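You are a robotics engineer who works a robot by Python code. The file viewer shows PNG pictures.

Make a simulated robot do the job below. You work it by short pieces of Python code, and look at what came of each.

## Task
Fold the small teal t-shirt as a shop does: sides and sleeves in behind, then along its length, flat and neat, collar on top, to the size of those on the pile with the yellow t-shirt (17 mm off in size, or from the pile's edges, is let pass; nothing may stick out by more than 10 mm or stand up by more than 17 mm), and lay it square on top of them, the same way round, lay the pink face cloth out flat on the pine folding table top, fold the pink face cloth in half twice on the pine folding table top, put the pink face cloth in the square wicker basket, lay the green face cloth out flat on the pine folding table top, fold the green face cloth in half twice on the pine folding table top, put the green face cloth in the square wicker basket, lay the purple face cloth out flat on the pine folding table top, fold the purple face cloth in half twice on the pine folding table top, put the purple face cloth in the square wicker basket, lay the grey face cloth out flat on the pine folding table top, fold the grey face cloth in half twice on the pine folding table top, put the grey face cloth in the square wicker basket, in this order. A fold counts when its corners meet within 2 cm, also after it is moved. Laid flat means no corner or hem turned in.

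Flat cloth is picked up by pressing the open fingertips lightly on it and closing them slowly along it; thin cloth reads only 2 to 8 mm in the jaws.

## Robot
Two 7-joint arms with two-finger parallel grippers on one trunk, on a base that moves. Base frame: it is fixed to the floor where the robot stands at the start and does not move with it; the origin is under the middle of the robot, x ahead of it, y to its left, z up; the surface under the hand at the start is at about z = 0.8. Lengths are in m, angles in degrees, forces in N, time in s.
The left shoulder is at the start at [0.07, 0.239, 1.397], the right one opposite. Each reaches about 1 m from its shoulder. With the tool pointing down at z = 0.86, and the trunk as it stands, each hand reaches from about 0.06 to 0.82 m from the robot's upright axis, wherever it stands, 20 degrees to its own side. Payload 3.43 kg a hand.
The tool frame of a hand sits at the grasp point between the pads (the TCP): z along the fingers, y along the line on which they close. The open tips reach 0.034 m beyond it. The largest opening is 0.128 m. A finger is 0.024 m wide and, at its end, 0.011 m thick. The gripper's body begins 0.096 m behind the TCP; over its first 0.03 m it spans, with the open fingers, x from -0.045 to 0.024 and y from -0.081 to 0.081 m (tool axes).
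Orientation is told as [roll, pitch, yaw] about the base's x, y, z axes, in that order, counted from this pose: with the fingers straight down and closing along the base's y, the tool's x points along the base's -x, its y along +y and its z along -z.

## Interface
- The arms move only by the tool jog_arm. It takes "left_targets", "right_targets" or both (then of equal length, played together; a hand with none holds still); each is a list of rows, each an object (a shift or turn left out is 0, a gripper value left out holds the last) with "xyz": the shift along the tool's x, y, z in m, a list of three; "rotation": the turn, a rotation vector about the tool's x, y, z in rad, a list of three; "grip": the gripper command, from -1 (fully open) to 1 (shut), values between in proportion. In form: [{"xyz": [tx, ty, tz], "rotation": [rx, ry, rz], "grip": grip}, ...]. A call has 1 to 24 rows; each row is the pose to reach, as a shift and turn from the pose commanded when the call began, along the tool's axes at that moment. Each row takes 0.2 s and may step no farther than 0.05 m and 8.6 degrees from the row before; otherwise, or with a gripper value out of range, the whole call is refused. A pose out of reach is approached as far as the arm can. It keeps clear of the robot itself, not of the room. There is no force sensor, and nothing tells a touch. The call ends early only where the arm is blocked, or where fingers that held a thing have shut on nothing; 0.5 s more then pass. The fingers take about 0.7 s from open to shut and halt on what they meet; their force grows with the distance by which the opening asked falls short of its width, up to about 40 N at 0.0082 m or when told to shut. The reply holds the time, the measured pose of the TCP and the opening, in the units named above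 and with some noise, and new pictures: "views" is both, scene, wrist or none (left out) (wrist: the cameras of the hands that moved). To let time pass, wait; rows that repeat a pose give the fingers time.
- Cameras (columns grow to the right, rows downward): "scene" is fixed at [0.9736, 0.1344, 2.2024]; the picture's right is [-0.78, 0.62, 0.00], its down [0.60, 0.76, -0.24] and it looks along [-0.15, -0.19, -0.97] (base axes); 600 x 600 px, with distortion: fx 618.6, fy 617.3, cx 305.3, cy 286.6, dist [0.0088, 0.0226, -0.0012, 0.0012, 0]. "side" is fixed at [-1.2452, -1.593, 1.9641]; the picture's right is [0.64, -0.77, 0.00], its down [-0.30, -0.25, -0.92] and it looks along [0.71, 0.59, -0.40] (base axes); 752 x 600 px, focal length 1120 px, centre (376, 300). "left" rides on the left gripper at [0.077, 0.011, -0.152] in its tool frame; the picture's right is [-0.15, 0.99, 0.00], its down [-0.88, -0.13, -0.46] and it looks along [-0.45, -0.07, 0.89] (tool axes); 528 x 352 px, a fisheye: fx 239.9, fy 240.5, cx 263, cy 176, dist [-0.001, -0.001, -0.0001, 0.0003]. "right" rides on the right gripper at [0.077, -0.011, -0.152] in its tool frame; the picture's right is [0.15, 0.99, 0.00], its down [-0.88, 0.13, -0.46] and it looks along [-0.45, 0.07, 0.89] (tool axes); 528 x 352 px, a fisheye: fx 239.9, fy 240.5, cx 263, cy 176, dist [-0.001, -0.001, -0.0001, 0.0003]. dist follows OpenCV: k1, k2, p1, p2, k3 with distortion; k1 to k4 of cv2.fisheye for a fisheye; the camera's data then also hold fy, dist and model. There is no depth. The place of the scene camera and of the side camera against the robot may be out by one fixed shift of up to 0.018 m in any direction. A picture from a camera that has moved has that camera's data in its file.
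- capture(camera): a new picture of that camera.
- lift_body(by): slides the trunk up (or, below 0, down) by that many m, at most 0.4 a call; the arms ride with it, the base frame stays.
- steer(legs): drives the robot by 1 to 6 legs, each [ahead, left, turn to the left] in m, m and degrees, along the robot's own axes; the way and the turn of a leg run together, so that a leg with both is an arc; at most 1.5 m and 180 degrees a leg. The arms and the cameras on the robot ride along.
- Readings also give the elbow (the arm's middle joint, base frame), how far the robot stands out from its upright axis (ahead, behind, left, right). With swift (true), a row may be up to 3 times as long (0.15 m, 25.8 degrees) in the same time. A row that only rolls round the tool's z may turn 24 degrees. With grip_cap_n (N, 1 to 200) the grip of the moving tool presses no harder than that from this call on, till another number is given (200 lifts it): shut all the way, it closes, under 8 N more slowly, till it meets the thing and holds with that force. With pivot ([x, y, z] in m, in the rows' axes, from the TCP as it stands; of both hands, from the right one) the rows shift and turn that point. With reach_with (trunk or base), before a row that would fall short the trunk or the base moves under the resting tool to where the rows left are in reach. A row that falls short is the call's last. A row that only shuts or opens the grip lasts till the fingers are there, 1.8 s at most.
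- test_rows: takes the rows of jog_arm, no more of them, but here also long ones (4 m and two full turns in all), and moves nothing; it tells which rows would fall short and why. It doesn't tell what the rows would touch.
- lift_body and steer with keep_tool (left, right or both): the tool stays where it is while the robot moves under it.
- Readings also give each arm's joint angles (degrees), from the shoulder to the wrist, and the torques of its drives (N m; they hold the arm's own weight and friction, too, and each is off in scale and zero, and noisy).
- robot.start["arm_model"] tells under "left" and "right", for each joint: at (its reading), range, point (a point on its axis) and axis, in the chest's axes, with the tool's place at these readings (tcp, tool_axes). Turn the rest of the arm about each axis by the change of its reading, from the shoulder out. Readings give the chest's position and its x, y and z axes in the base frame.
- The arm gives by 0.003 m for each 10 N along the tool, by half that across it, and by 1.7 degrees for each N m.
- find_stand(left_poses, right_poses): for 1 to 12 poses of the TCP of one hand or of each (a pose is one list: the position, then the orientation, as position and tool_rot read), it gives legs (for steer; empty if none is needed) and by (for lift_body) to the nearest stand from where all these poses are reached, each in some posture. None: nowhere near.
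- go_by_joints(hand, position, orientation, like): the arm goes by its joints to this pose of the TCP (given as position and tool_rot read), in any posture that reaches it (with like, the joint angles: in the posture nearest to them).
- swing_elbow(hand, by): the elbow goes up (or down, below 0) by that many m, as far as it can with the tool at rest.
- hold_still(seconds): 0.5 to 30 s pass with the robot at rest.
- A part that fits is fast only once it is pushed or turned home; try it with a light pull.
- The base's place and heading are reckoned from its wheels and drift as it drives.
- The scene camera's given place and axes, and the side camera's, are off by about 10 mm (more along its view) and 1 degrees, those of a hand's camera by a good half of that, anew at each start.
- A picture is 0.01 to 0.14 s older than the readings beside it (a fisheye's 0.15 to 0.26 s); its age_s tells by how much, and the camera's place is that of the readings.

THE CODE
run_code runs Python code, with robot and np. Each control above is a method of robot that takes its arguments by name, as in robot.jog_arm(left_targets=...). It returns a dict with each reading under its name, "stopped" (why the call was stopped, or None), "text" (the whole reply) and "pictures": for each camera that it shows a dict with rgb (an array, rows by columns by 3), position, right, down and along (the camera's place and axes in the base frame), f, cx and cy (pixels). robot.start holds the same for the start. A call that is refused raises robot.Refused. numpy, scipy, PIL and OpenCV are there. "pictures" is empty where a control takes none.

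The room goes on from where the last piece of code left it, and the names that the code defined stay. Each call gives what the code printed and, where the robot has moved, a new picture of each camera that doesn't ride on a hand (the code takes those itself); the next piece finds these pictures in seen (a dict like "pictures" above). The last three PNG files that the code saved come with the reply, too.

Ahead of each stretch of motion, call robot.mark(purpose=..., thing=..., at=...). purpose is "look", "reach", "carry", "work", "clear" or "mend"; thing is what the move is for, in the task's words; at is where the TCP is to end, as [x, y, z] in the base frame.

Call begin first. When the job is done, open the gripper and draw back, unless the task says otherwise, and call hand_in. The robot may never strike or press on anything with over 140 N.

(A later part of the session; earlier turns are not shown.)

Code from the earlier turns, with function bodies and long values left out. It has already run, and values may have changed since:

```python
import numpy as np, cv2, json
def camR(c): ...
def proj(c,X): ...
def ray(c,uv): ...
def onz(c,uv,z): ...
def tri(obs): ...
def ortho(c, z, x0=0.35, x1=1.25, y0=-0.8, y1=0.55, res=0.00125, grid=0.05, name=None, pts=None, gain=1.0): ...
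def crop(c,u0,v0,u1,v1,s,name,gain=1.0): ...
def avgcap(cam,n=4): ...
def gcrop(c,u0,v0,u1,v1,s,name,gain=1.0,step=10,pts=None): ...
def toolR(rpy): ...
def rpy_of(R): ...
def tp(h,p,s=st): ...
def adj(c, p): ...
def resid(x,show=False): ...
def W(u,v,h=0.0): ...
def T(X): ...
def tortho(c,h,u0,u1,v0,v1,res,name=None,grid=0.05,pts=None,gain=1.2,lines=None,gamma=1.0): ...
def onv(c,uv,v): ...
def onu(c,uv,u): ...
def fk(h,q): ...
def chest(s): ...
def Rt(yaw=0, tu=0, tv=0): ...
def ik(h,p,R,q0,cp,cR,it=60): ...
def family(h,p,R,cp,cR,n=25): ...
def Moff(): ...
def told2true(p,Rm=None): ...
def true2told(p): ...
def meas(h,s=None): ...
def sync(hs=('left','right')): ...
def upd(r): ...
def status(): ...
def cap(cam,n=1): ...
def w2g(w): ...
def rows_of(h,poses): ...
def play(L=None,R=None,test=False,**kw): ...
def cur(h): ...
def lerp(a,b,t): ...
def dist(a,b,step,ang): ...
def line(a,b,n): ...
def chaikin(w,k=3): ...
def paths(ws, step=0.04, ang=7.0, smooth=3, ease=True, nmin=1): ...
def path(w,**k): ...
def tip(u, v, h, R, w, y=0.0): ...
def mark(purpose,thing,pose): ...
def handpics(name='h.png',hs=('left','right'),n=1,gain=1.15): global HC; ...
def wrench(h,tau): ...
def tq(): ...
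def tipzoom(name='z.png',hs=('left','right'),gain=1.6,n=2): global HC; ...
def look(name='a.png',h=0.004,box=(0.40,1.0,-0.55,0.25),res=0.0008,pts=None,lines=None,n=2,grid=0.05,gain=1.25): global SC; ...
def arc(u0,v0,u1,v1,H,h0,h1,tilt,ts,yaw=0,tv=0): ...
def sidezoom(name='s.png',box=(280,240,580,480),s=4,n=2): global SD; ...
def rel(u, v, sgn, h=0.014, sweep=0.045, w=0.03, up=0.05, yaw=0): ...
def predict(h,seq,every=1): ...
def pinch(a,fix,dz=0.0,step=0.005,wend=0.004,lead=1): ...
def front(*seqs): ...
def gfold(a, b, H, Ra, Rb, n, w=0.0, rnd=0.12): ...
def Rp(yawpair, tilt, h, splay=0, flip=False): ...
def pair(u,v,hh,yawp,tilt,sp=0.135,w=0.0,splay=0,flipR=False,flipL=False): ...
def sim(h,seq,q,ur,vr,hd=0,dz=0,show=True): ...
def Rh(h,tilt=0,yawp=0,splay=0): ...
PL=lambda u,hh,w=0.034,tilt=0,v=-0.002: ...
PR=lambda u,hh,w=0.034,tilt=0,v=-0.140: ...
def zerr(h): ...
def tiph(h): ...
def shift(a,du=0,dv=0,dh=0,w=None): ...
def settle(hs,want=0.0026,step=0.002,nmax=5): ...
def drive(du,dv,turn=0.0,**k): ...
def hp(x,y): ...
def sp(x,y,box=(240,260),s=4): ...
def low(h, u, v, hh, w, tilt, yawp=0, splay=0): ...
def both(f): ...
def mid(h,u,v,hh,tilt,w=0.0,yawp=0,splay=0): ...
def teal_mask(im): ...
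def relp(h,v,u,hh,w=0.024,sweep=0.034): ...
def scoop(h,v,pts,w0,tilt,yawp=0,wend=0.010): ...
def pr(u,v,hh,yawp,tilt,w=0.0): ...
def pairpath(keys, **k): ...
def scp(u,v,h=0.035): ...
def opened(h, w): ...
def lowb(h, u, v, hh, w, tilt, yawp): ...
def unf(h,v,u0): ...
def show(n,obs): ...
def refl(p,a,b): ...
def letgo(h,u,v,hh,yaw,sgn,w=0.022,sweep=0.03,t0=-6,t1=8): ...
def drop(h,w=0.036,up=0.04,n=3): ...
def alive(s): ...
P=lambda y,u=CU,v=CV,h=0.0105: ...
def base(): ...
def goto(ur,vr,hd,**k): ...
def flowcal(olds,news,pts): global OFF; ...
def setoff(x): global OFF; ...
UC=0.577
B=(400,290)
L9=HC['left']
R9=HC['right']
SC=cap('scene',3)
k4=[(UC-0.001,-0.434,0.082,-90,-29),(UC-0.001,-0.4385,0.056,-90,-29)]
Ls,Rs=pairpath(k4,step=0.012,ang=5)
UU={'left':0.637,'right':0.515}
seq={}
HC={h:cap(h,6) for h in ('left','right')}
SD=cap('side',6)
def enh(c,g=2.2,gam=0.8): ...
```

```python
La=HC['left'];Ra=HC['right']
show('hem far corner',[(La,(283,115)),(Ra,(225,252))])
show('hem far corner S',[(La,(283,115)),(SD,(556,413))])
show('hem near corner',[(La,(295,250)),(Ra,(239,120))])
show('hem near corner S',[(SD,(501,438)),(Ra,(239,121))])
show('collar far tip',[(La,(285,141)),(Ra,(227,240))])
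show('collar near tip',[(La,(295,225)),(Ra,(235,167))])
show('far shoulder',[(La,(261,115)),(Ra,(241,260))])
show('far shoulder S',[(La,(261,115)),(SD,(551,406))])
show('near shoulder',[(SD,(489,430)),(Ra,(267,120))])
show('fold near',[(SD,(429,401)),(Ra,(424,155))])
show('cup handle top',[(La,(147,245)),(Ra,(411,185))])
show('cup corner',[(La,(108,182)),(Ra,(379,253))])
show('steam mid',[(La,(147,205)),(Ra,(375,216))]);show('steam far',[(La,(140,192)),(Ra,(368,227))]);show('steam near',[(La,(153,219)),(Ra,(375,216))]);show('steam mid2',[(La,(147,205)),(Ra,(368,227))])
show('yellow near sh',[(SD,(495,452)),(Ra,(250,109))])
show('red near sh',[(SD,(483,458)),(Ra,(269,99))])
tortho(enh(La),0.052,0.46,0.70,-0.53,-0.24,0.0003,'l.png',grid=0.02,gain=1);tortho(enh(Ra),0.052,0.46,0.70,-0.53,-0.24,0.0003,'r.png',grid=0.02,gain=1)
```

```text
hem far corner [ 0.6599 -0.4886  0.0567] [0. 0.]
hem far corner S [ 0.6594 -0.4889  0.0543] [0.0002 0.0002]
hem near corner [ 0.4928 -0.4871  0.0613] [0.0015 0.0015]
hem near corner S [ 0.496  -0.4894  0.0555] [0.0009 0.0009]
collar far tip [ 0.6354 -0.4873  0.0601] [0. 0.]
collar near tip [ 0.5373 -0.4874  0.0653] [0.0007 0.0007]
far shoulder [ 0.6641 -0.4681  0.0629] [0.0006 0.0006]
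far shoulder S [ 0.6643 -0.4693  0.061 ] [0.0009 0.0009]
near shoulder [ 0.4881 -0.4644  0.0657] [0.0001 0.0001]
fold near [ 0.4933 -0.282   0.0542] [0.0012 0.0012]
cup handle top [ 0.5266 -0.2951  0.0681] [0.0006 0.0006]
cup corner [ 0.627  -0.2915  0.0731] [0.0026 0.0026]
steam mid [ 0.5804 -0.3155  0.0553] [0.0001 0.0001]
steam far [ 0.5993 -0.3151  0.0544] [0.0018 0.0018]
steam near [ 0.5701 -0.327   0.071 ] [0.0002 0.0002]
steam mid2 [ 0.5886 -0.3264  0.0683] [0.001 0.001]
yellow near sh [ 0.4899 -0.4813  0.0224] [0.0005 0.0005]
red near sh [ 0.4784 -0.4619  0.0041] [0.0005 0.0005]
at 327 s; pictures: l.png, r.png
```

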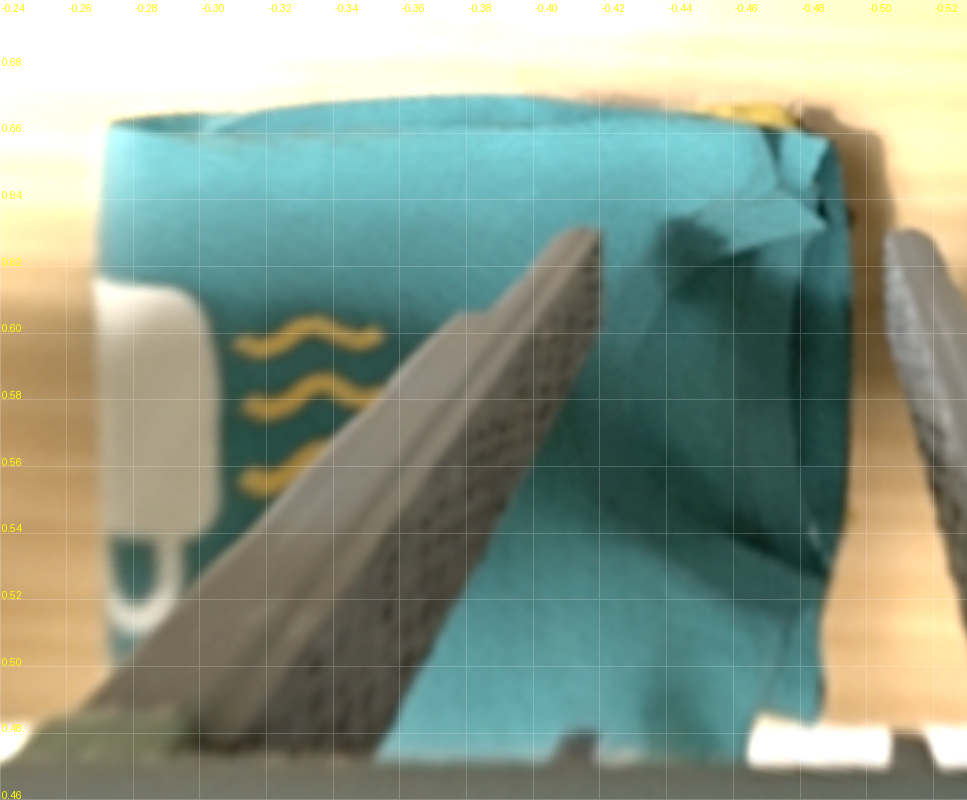

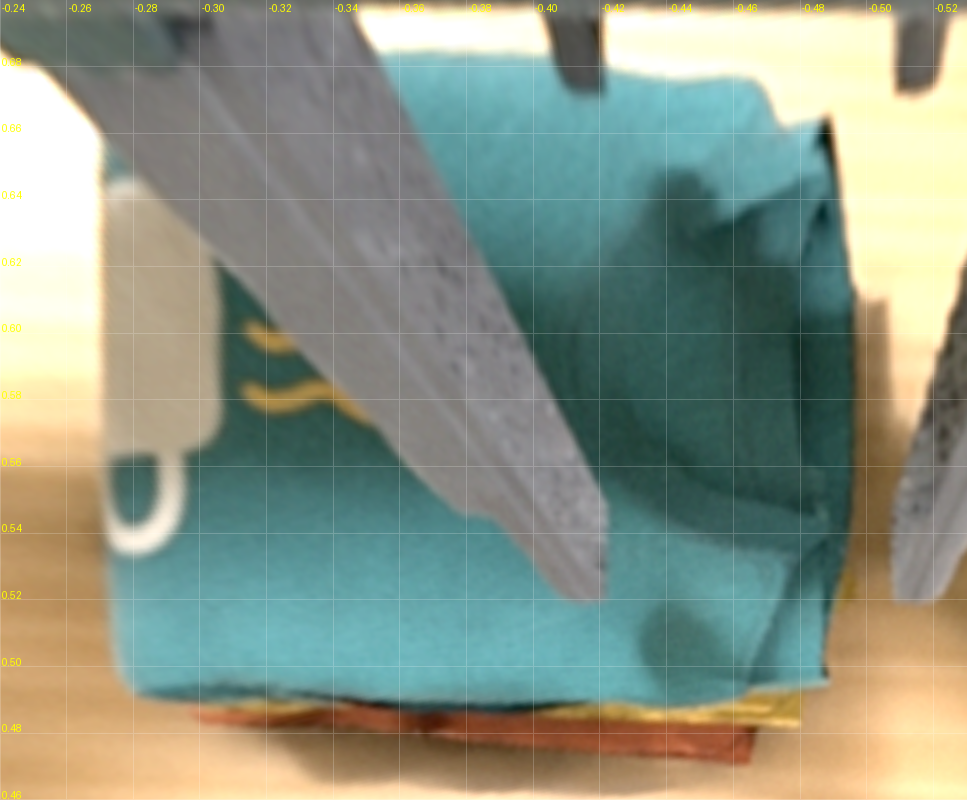

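```python
UU={'left':0.640,'right':0.514};seq={}
for h in UU:
    lo=lambda v,hh,du=0:low(h,UU[h]+du,v,hh,0.068,0,-90)
    seq[h]=[lo(-0.440,0.078),lo(-0.443,0.062),lo(-0.443,0.054),lo(-0.443,0.054),lo(-0.459,0.054,0.004)]
mark('work','teal t-shirt',seq['left'][-1]);play(seq['left'],seq['right']);status()
HC={h:cap(h,3) for h in ('left','right')};SD=cap('side',3)
tortho(enh(HC['left']),0.052,0.46,0.70,-0.53,-0.24,0.0003,'l.png',grid=0.02,gain=1);tortho(enh(HC['right']),0.052,0.46,0.70,-0.53,-0.24,0.0003,'r.png',grid=0.02,gain=1)
gcrop(enh(SD,2.0),415,375,570,465,9,'s.png',1,10)
```

```text
left tcp [ 0.6431 -0.4944  0.0877] err [-0.9 -1.4 -0.3] ori [ 1.8e+02  1.0e-01 -0.0e+00] w 0.0676 elbow [ 0.64 -0.17  0.42] q [64, 19, -89, 76, 67, -77, -84]
right tcp [ 0.5174 -0.4944  0.0887] err [-0.6 -1.4  0.7] ori [ 0.1  0.3 -0.2] w 0.0684 elbow [ 0.25 -0.7   0.39] q [61, 14, -92, 90, 61, -82, 43]
t 328.6 stopped None chest z 1.3959
at 334 s; pictures: scene, side, l.png, r.png, s.png
```

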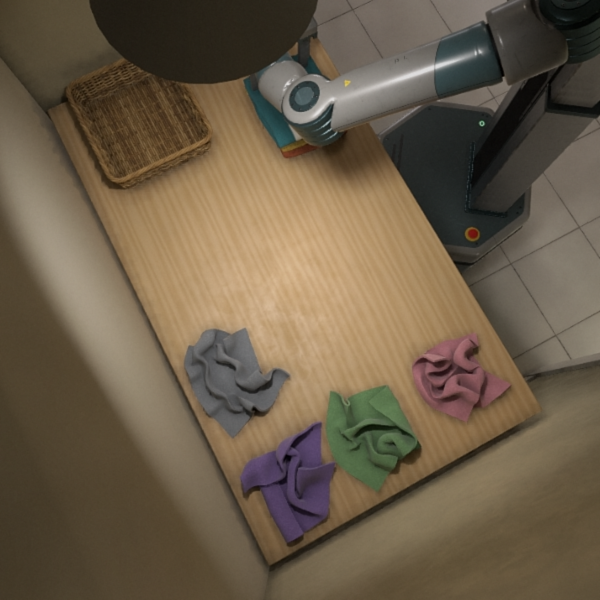

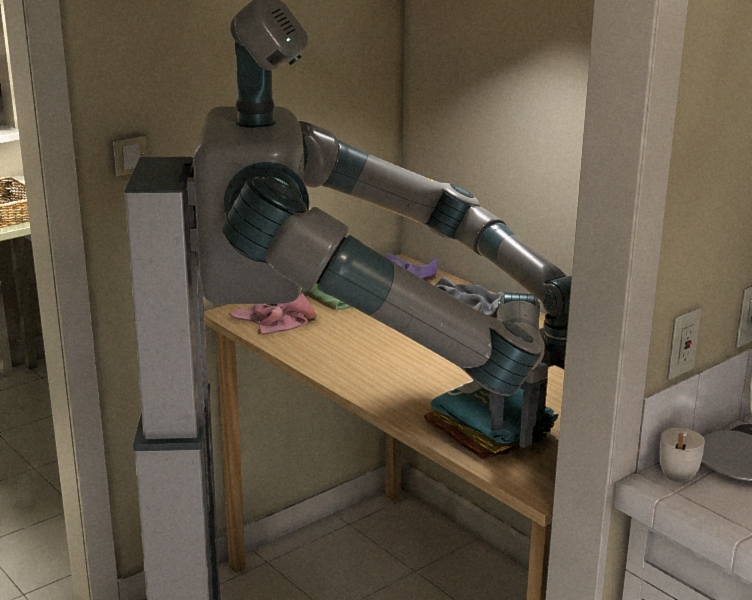

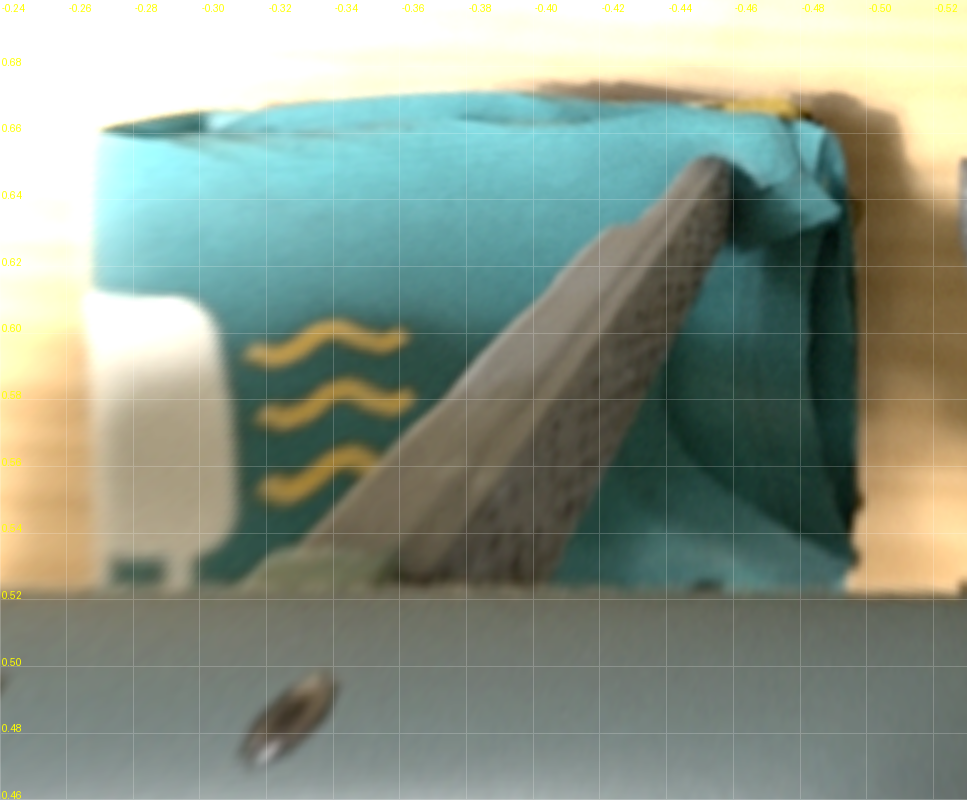

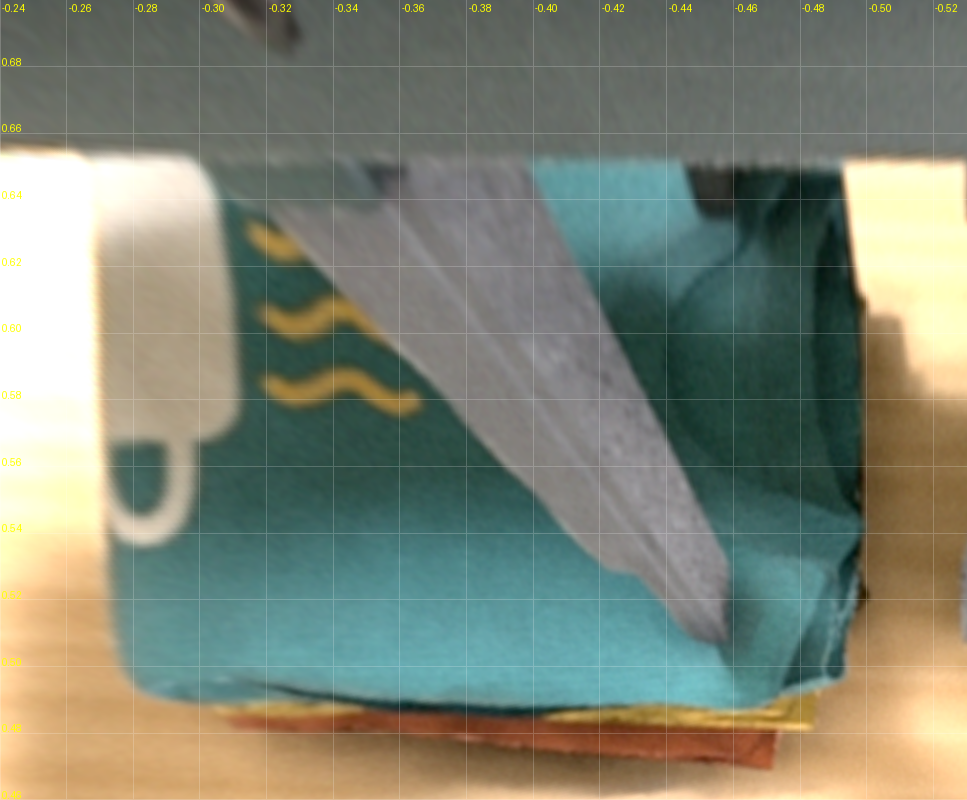

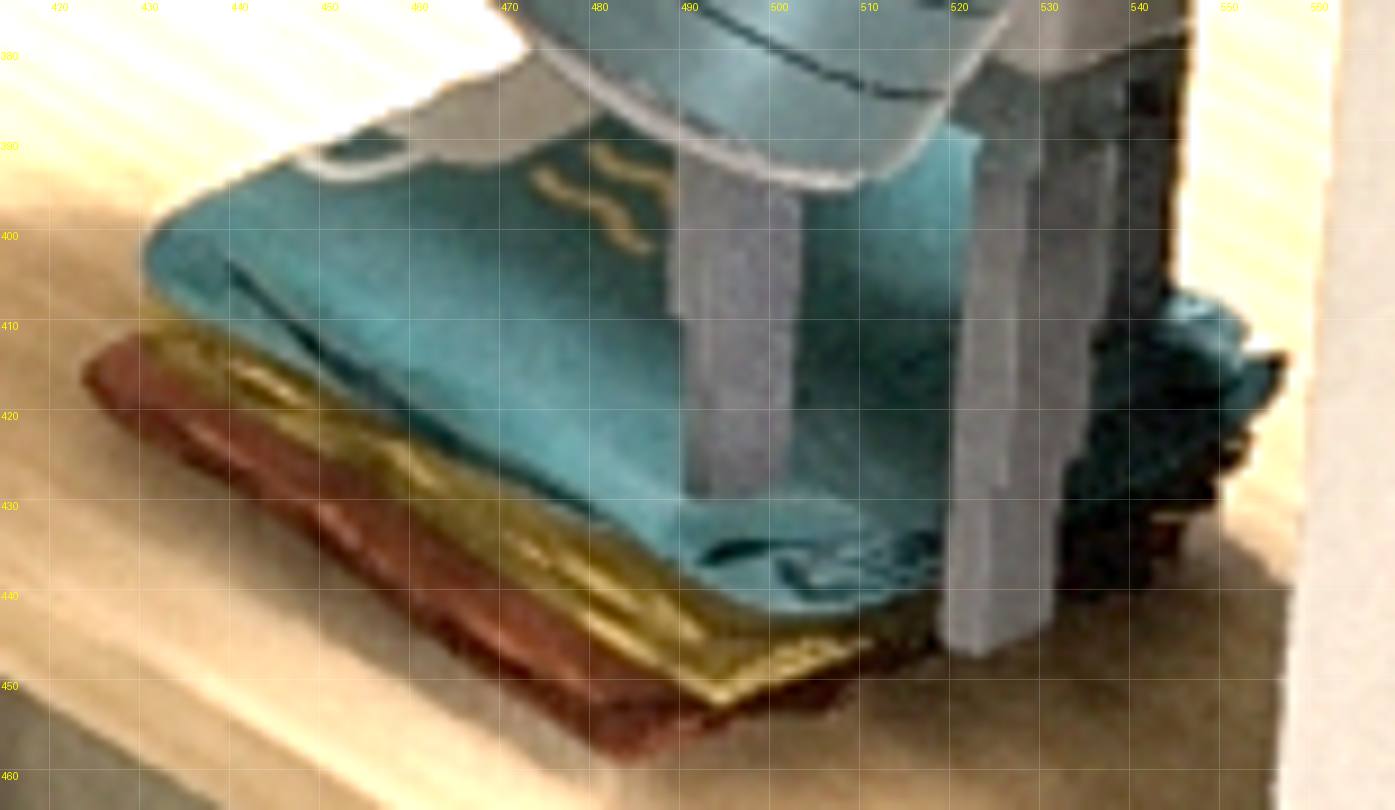

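```python
a=shift(cur('left'),dh=-0.003);b=shift(cur('right'),dh=-0.0015)
play([a,shift(a,dv=-0.013,du=0.001)],[b,shift(b,dv=-0.011,du=0.001)]);status()
HC={h:cap(h,2) for h in ('left','right')};SD=cap('side',2)
tortho(enh(HC['left']),0.052,0.46,0.70,-0.53,-0.24,0.0003,'l.png',grid=0.02,gain=1);tortho(enh(HC['right']),0.052,0.46,0.70,-0.53,-0.24,0.0003,'r.png',grid=0.02,gain=1)
gcrop(enh(SD,2.0),415,375,570,465,9,'s.png',1,10)
```

```text
left tcp [ 0.6446 -0.5075  0.085 ] err [-0.4 -1.5 -0. ] ori [180.    0.2  -0. ] w 0.0679 elbow [ 0.63 -0.18  0.41] q [64, 17, -89, 73, 67, -77, -86]
right tcp [ 0.518  -0.5044  0.0876] err [-1.  -0.4  1.1] ori [ 0.1  0.3 -0.2] w 0.0684 elbow [ 0.25 -0.7   0.39] q [61, 15, -92, 90, 62, -81, 42]
t 338.2 stopped None chest z 1.3959
at 342 s; pictures: scene, side, l.png, r.png, s.png
```

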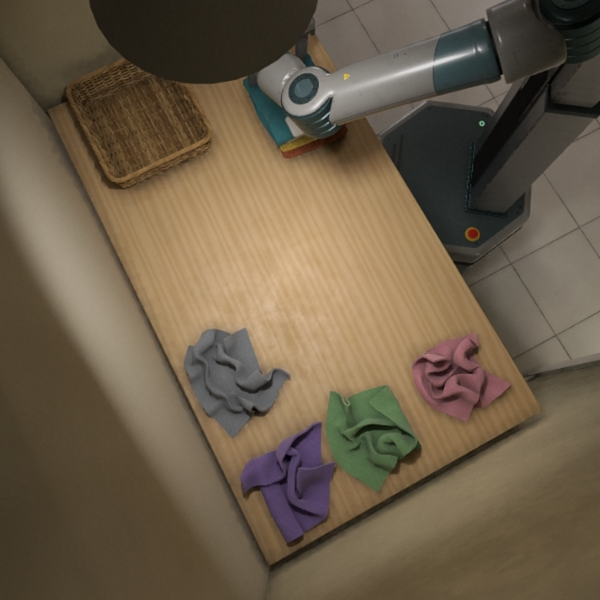

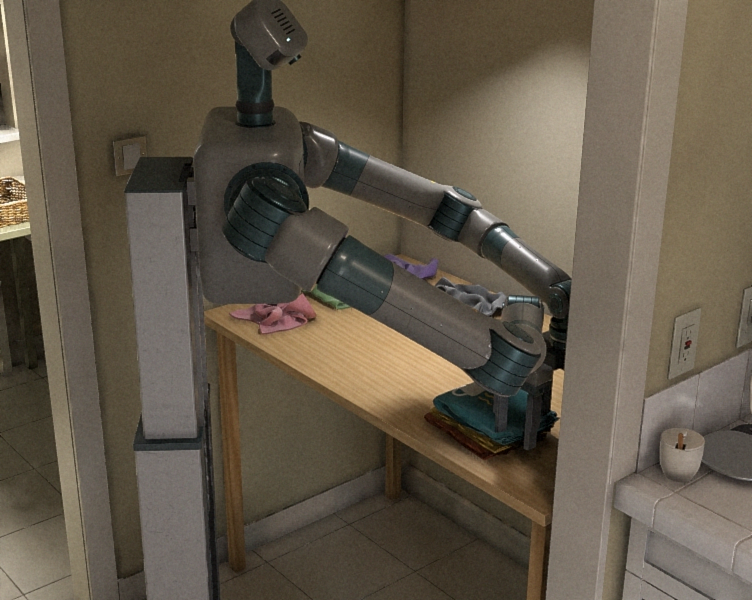

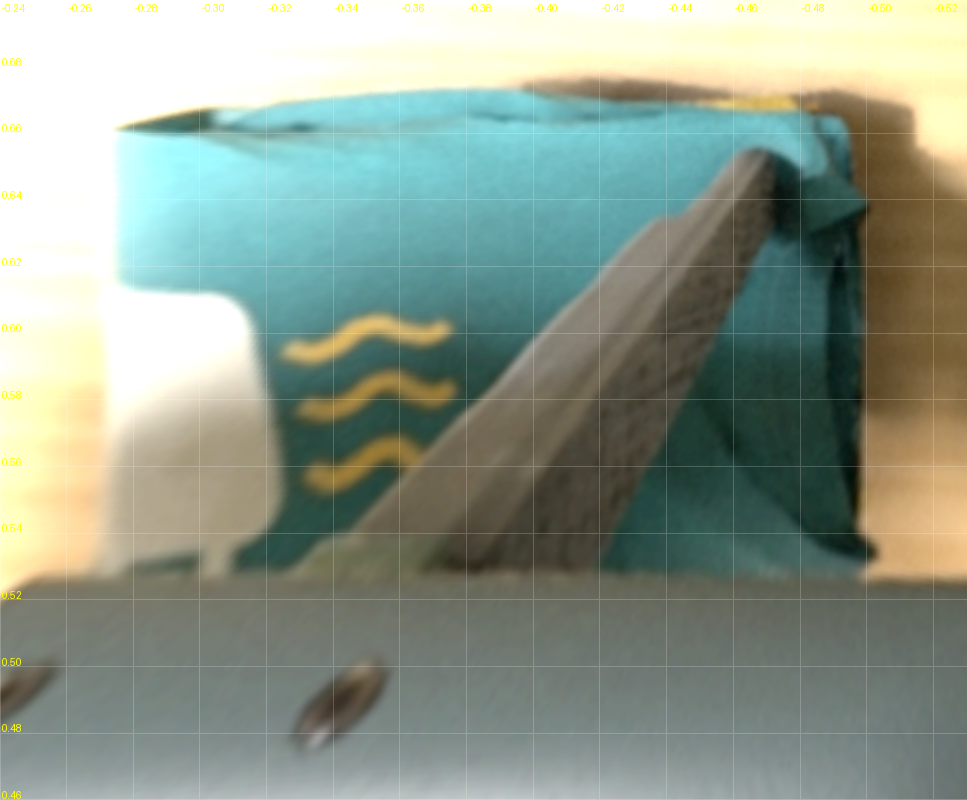

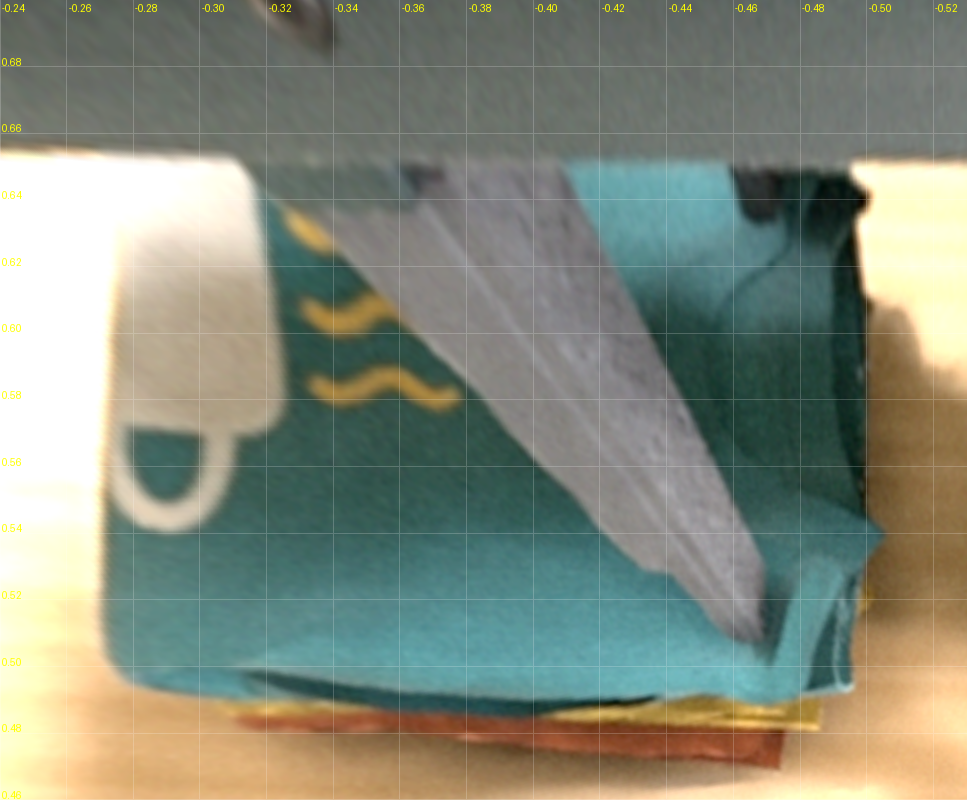

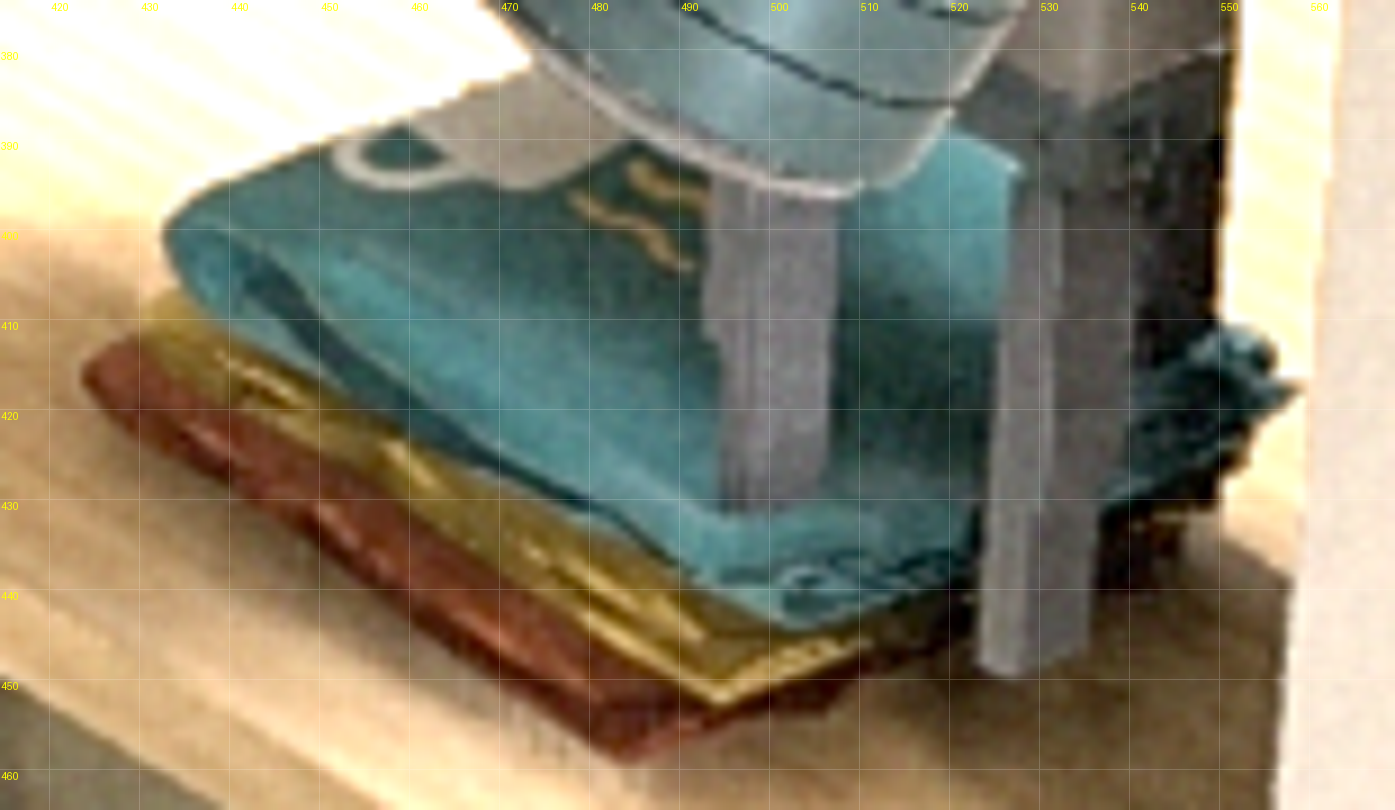

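```python
a=cur('left');b=cur('right')
Ls=[shift(a,dh=-0.008),shift(a,dh=-0.013),shift(a,dh=-0.013),shift(a,dh=0.0),shift(a,dh=0.03)];Rs=[shift(b,dh=-0.008),shift(b,dh=-0.0145),shift(b,dh=-0.0145),shift(b,dh=0.0),shift(b,dh=0.03)]
lo=lambda h,u,v,hh,w=0.068:low(h,u,v,hh,w,0,-90)
A,Bq=paths([[Ls[-1],lo('left',0.645,-0.40,0.10),lo('left',0.648,-0.303,0.095)],[Rs[-1],lo('right',0.512,-0.40,0.10),lo('right',0.508,-0.303,0.095)]],step=0.04)
predict('left',Ls+A);predict('right',Rs+Bq)
mark('work','teal t-shirt',A[-1]);play(Ls+A,Rs+Bq);status()
HC={h:cap(h,3) for h in ('left','right')};SD=cap('side',3)
gcrop(enh(HC['left'],1.6),180,90,460,280,5,'l.png',1,10);gcrop(enh(HC['right'],1.6),70,80,350,280,5,'r.png',1,10)
gcrop(enh(SD,2.0),415,375,570,465,9,'s.png',1,10)
```

```text
left elbow v range -0.18 -0.01 h min 0.41 end [ 0.68 -0.01  0.44] q [63, 41, -89, 103, 66, -79, -80] res 0.0002
right elbow v range -0.71 -0.61 h min 0.38 end [ 0.31 -0.61  0.38] q [60, 0, -93, 95, 60, -90, 60] res 0.0001
left tcp [ 0.6479 -0.3384  0.129 ] err [-0.1 -1.4  0. ] ori [180.   -0.2   0. ] w 0.0676 elbow [ 0.68 -0.01  0.44] q [63, 41, -89, 104, 66, -79, -79]
right tcp [ 0.5083 -0.3378  0.1298] err [ 0.3 -0.8  0.8] ori [-0.  -0.1  0.1] w 0.0681 elbow [ 0.31 -0.61  0.38] q [60, 0, -93, 96, 60, -90, 60]
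t 345.4 stopped None chest z 1.3959
at 345 s; pictures: scene, side, l.png, r.png, s.png
```

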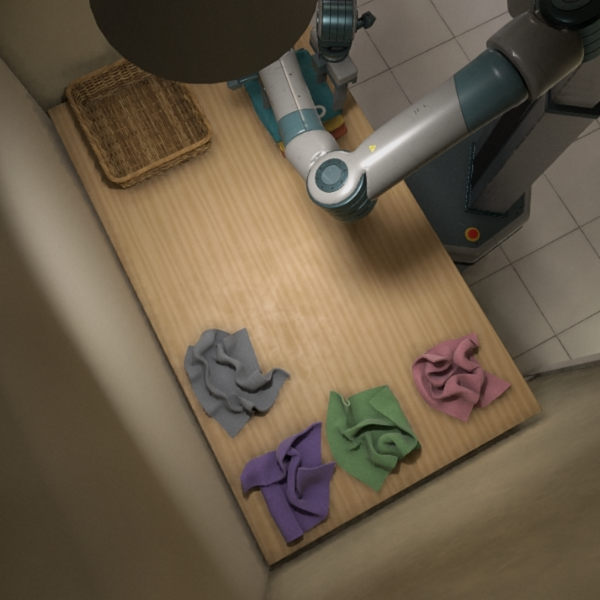

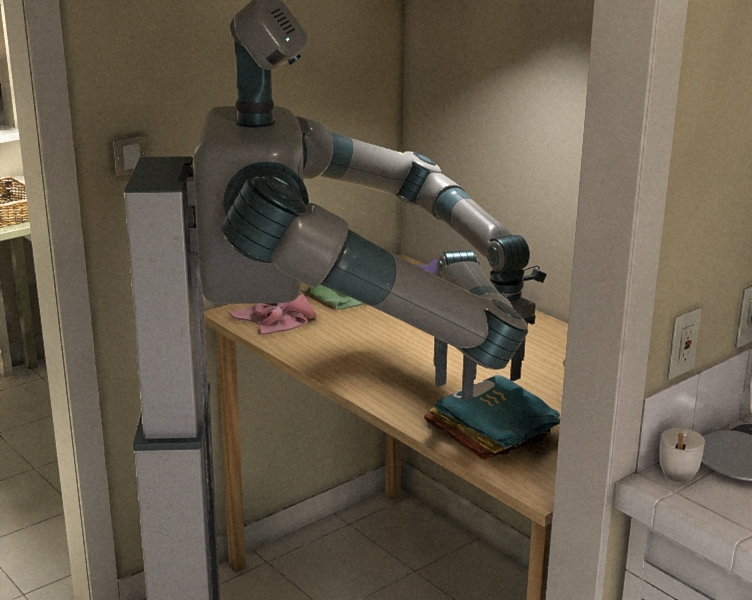

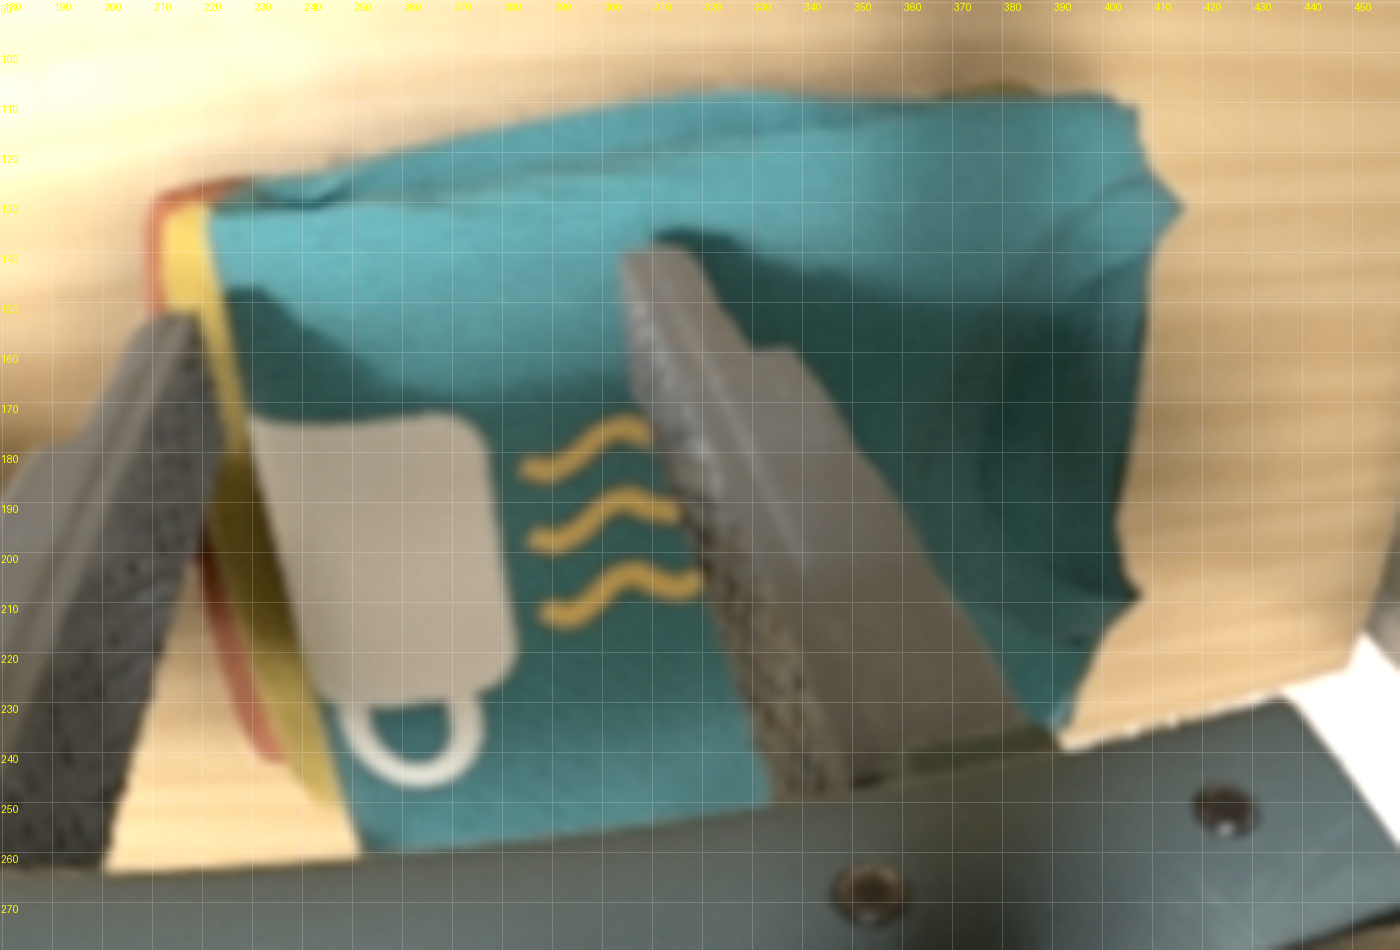

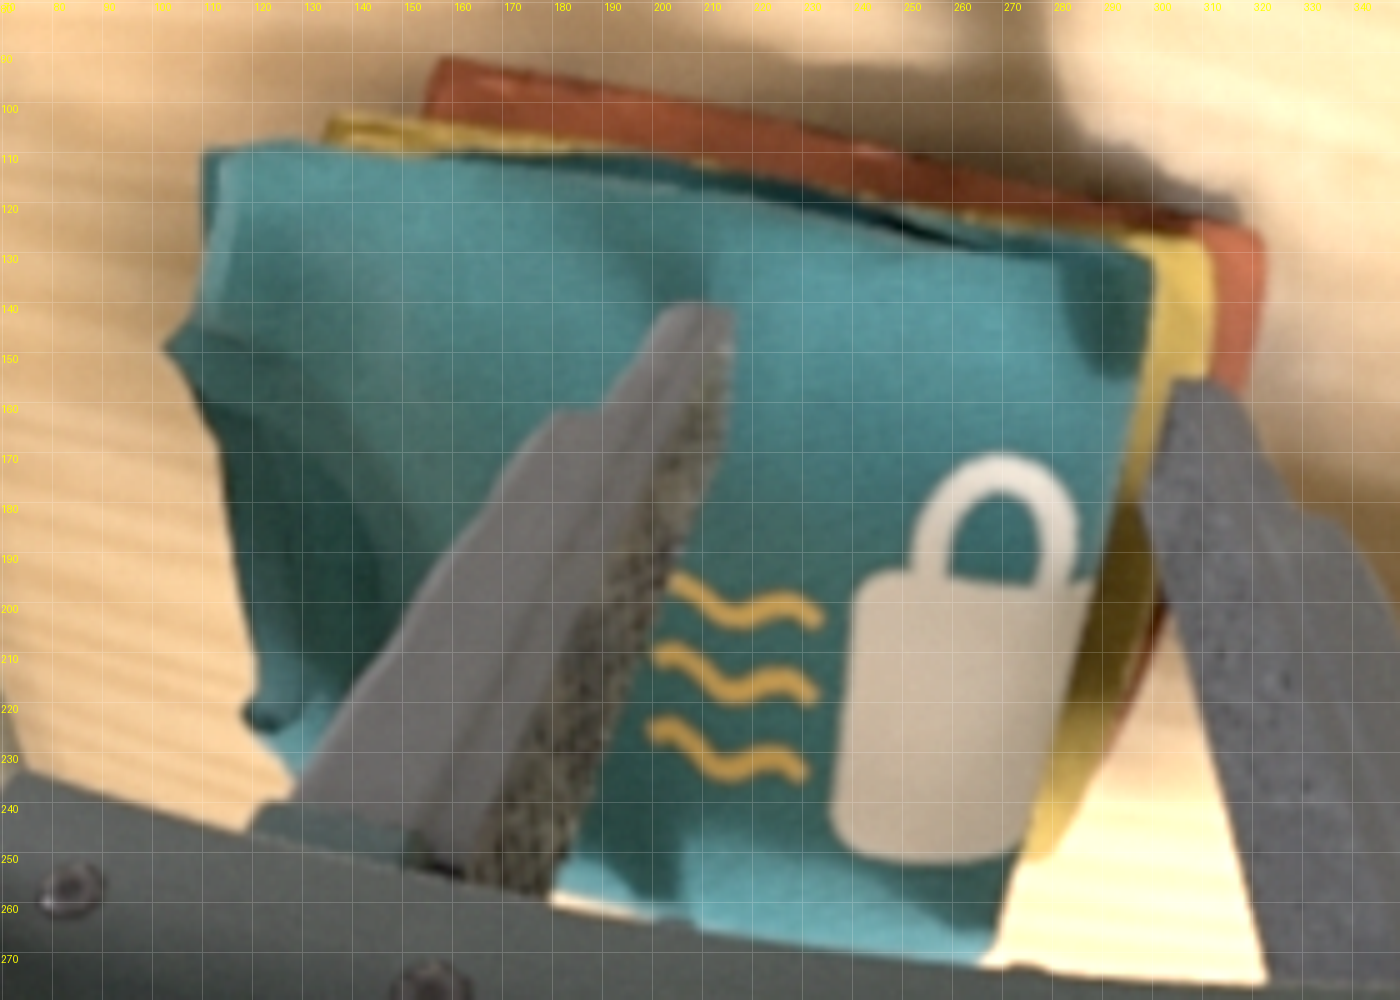

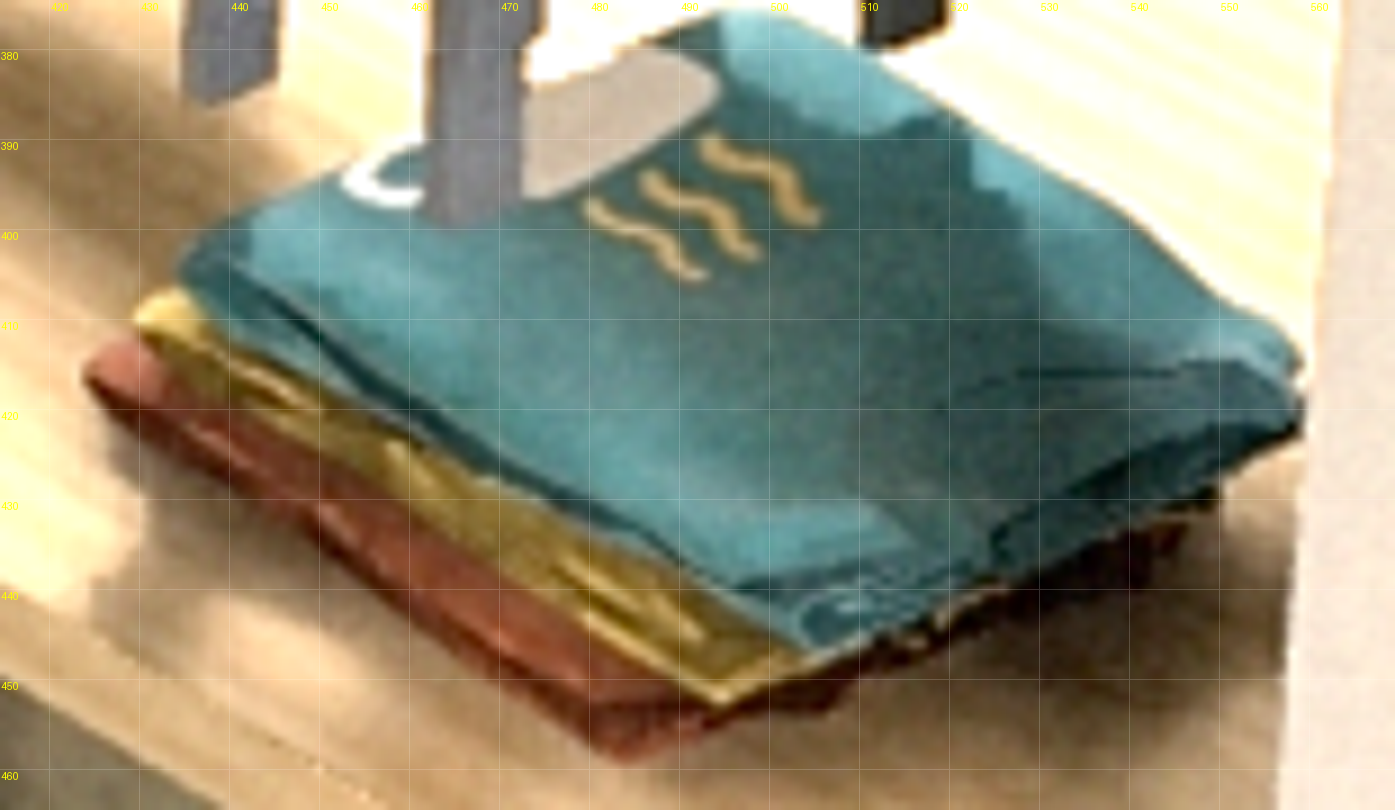

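```python
Lb=HC['left'];Rb=HC['right']
show('fold far',[(Lb,(221,132)),(Rb,(266,272))]);show('fold near',[(Rb,(300,132)),(SD,(435,404))])
show('cup far at fold',[(Lb,(229,173)),(Rb,(272,251))]);show('cup near at fold',[(Lb,(242,228)),(Rb,(288,196))])
show('handle',[(Lb,(263,246)),(Rb,(269,171))])
show('steam far',[(Lb,(284,183)),(Rb,(230,234))]);show('steam near',[(Lb,(288,212)),(Rb,(233,204))]);show('steam near end',[(Lb,(319,205)),(Rb,(204,195))])
show('steam far end',[(SD,(505,398.5)),(Rb,(200,226))])
show('tip far',[(Lb,(416,131)),(Rb,(118,222))]);show('tip near',[(Lb,(407,209)),(Rb,(102,149))])
show('hem far',[(Lb,(407,111)),(Rb,(119,246))]);show('hem near',[(SD,(504,445)),(Rb,(110,110))])
show('yellow near sh',[(SD,(494.5,452)),(Rb,(135,103))]);show('yellow near fold',[(SD,(429.5,410)),(Rb,(312,129))]);show('red near fold',[(SD,(424,416)),(Rb,(322,128))])
tortho(enh(Lb,1.6),0.05,0.46,0.70,-0.53,-0.24,0.0003,'l.png',grid=0.02,gain=1);tortho(enh(Rb,1.6),0.05,0.46,0.70,-0.53,-0.24,0.0003,'r.png',grid=0.02,gain=1)
```

```text
fold far [ 0.6676 -0.304   0.0698] [0.0012 0.0012]
fold near [ 0.4909 -0.3028  0.0557] [0.0011 0.0011]
cup far at fold [ 0.6271 -0.3035  0.0716] [0.0015 0.0015]
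cup near at fold [ 0.5542 -0.3007  0.0659] [0.0008 0.0008]
handle [ 0.5276 -0.3228  0.0708] [0.0029 0.0029]
steam far [ 0.6084 -0.3538  0.0717] [0.0011 0.0011]
steam near [ 0.5706 -0.3542  0.0684] [0.0009 0.0009]
steam near end [ 0.5694 -0.3875  0.0616] [0.0008 0.0008]
steam far end [ 0.6105 -0.3901  0.0637] [0.0003 0.0003]
tip far [ 0.6395 -0.5079  0.0529] [0.0003 0.0003]
tip near [ 0.5352 -0.5105  0.0556] [0.0011 0.0011]
hem far [ 0.6649 -0.4948  0.0675] [0.009 0.009]
hem near [ 0.4925 -0.5026  0.0471] [0.0001 0.0001]
yellow near sh [ 0.4883 -0.4825  0.0237] [0.0003 0.0003]
yellow near fold [ 0.4909 -0.2867  0.0347] [0.001 0.001]
red near fold [ 0.4926 -0.2693  0.0123] [0.0003 0.0003]
at 345 s; pictures: l.png, r.png
```

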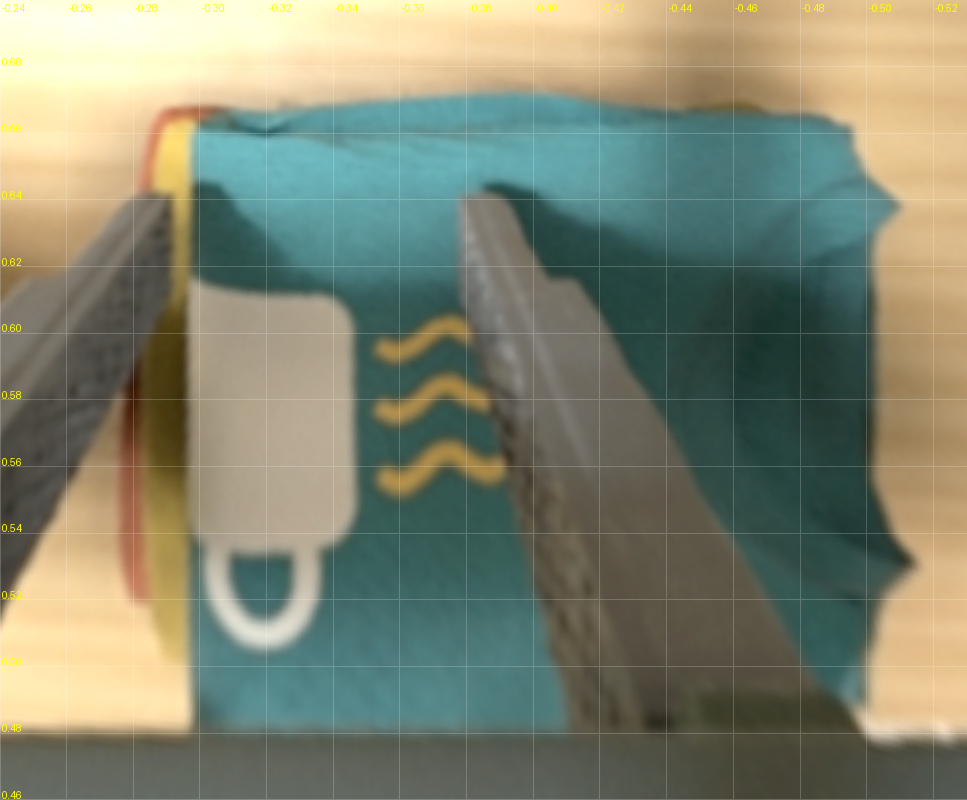

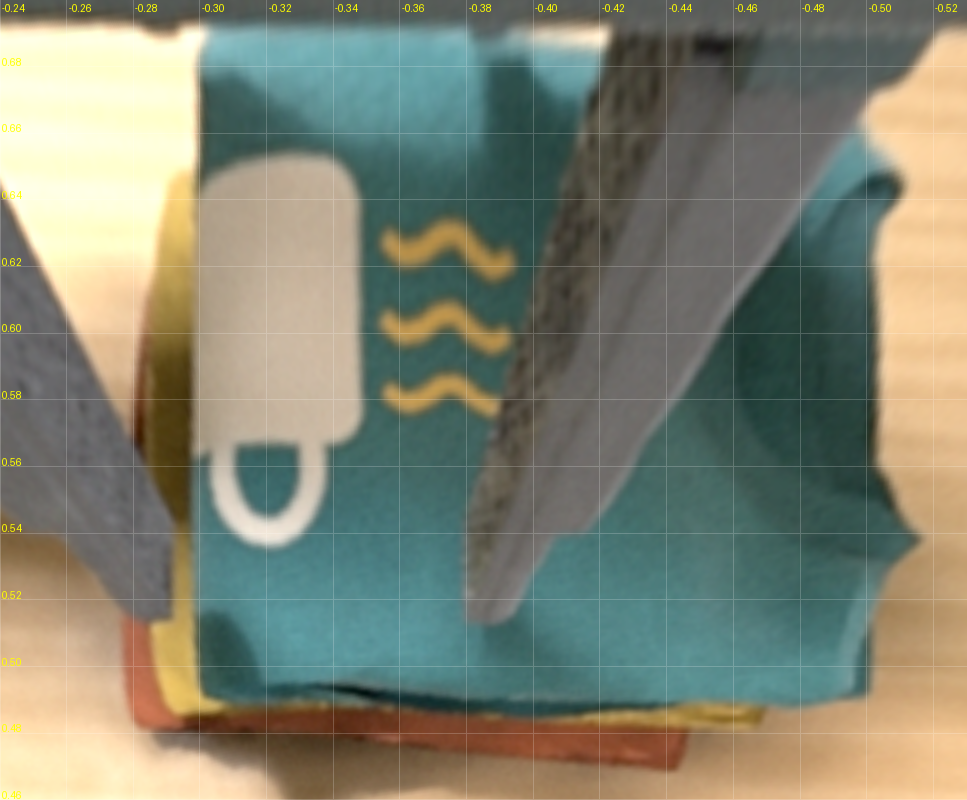

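```python
def pu(h,u,vface,hh,w=0.013): return low(h,u,vface-0.011,hh,w,0,-90)
Lw=[cur('left'),pu('left',0.660,-0.47,0.10,0.03),pu('left',0.660,-0.512,0.075),pu('left',0.660,-0.508,0.036)]
Rw=[cur('right'),pu('right',0.503,-0.47,0.10,0.03),pu('right',0.503,-0.516,0.075),pu('right',0.503,-0.512,0.035)]
Ls,Rs=paths([Lw,Rw],step=0.035,smooth=2)
Ls+=line(Lw[-1],pu('left',0.660,-0.484,0.036),4);Rs+=line(Rw[-1],pu('right',0.503,-0.488,0.035),4)
predict('left',Ls);predict('right',Rs);r=play(Ls,Rs,test=True)
if 'every row' in r['text']:
    mark('mend','teal t-shirt',Ls[-1]);play(Ls,Rs);status()
    HC={h:cap(h,2) for h in ('left','right')};SD=cap('side',2)
    tortho(enh(HC['left']),0.05,0.46,0.70,-0.53,-0.24,0.0003,'l.png',grid=0.02,gain=1);tortho(enh(HC['right']),0.05,0.46,0.70,-0.53,-0.24,0.0003,'r.png',grid=0.02,gain=1)
    gcrop(enh(SD,2.0),415,375,570,465,9,'s.png',1,10)
```

```text
left elbow v range -0.21 -0.03 h min 0.41 end [ 0.63 -0.18  0.41] q [63, 16, -89, 68, 68, -75, -90] res 0.0001
right elbow v range -0.72 -0.63 h min 0.38 end [ 0.24 -0.7   0.38] q [59, 16, -93, 90, 60, -79, 42] res 0.0
test 12 rows: every row is in reach
left tcp [ 0.6595 -0.5035  0.0697] err [-0.5 -2.  -0.3] ori [ 1.8e+02  1.0e-01 -1.0e-01] w 0.0125 elbow [ 0.63 -0.18  0.41] q [63, 17, -89, 70, 67, -75, -88]
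right tcp [ 0.5024 -0.5065  0.0695] err [-0.6 -1.   0.5] ori [-0.   0.1  0.1] w 0.013 elbow [ 0.24 -0.7   0.38] q [59, 16, -92, 91, 60, -80, 42]
t 348.2 stopped None chest z 1.3951
at 352 s; pictures: scene, side, l.png, r.png, s.png
```

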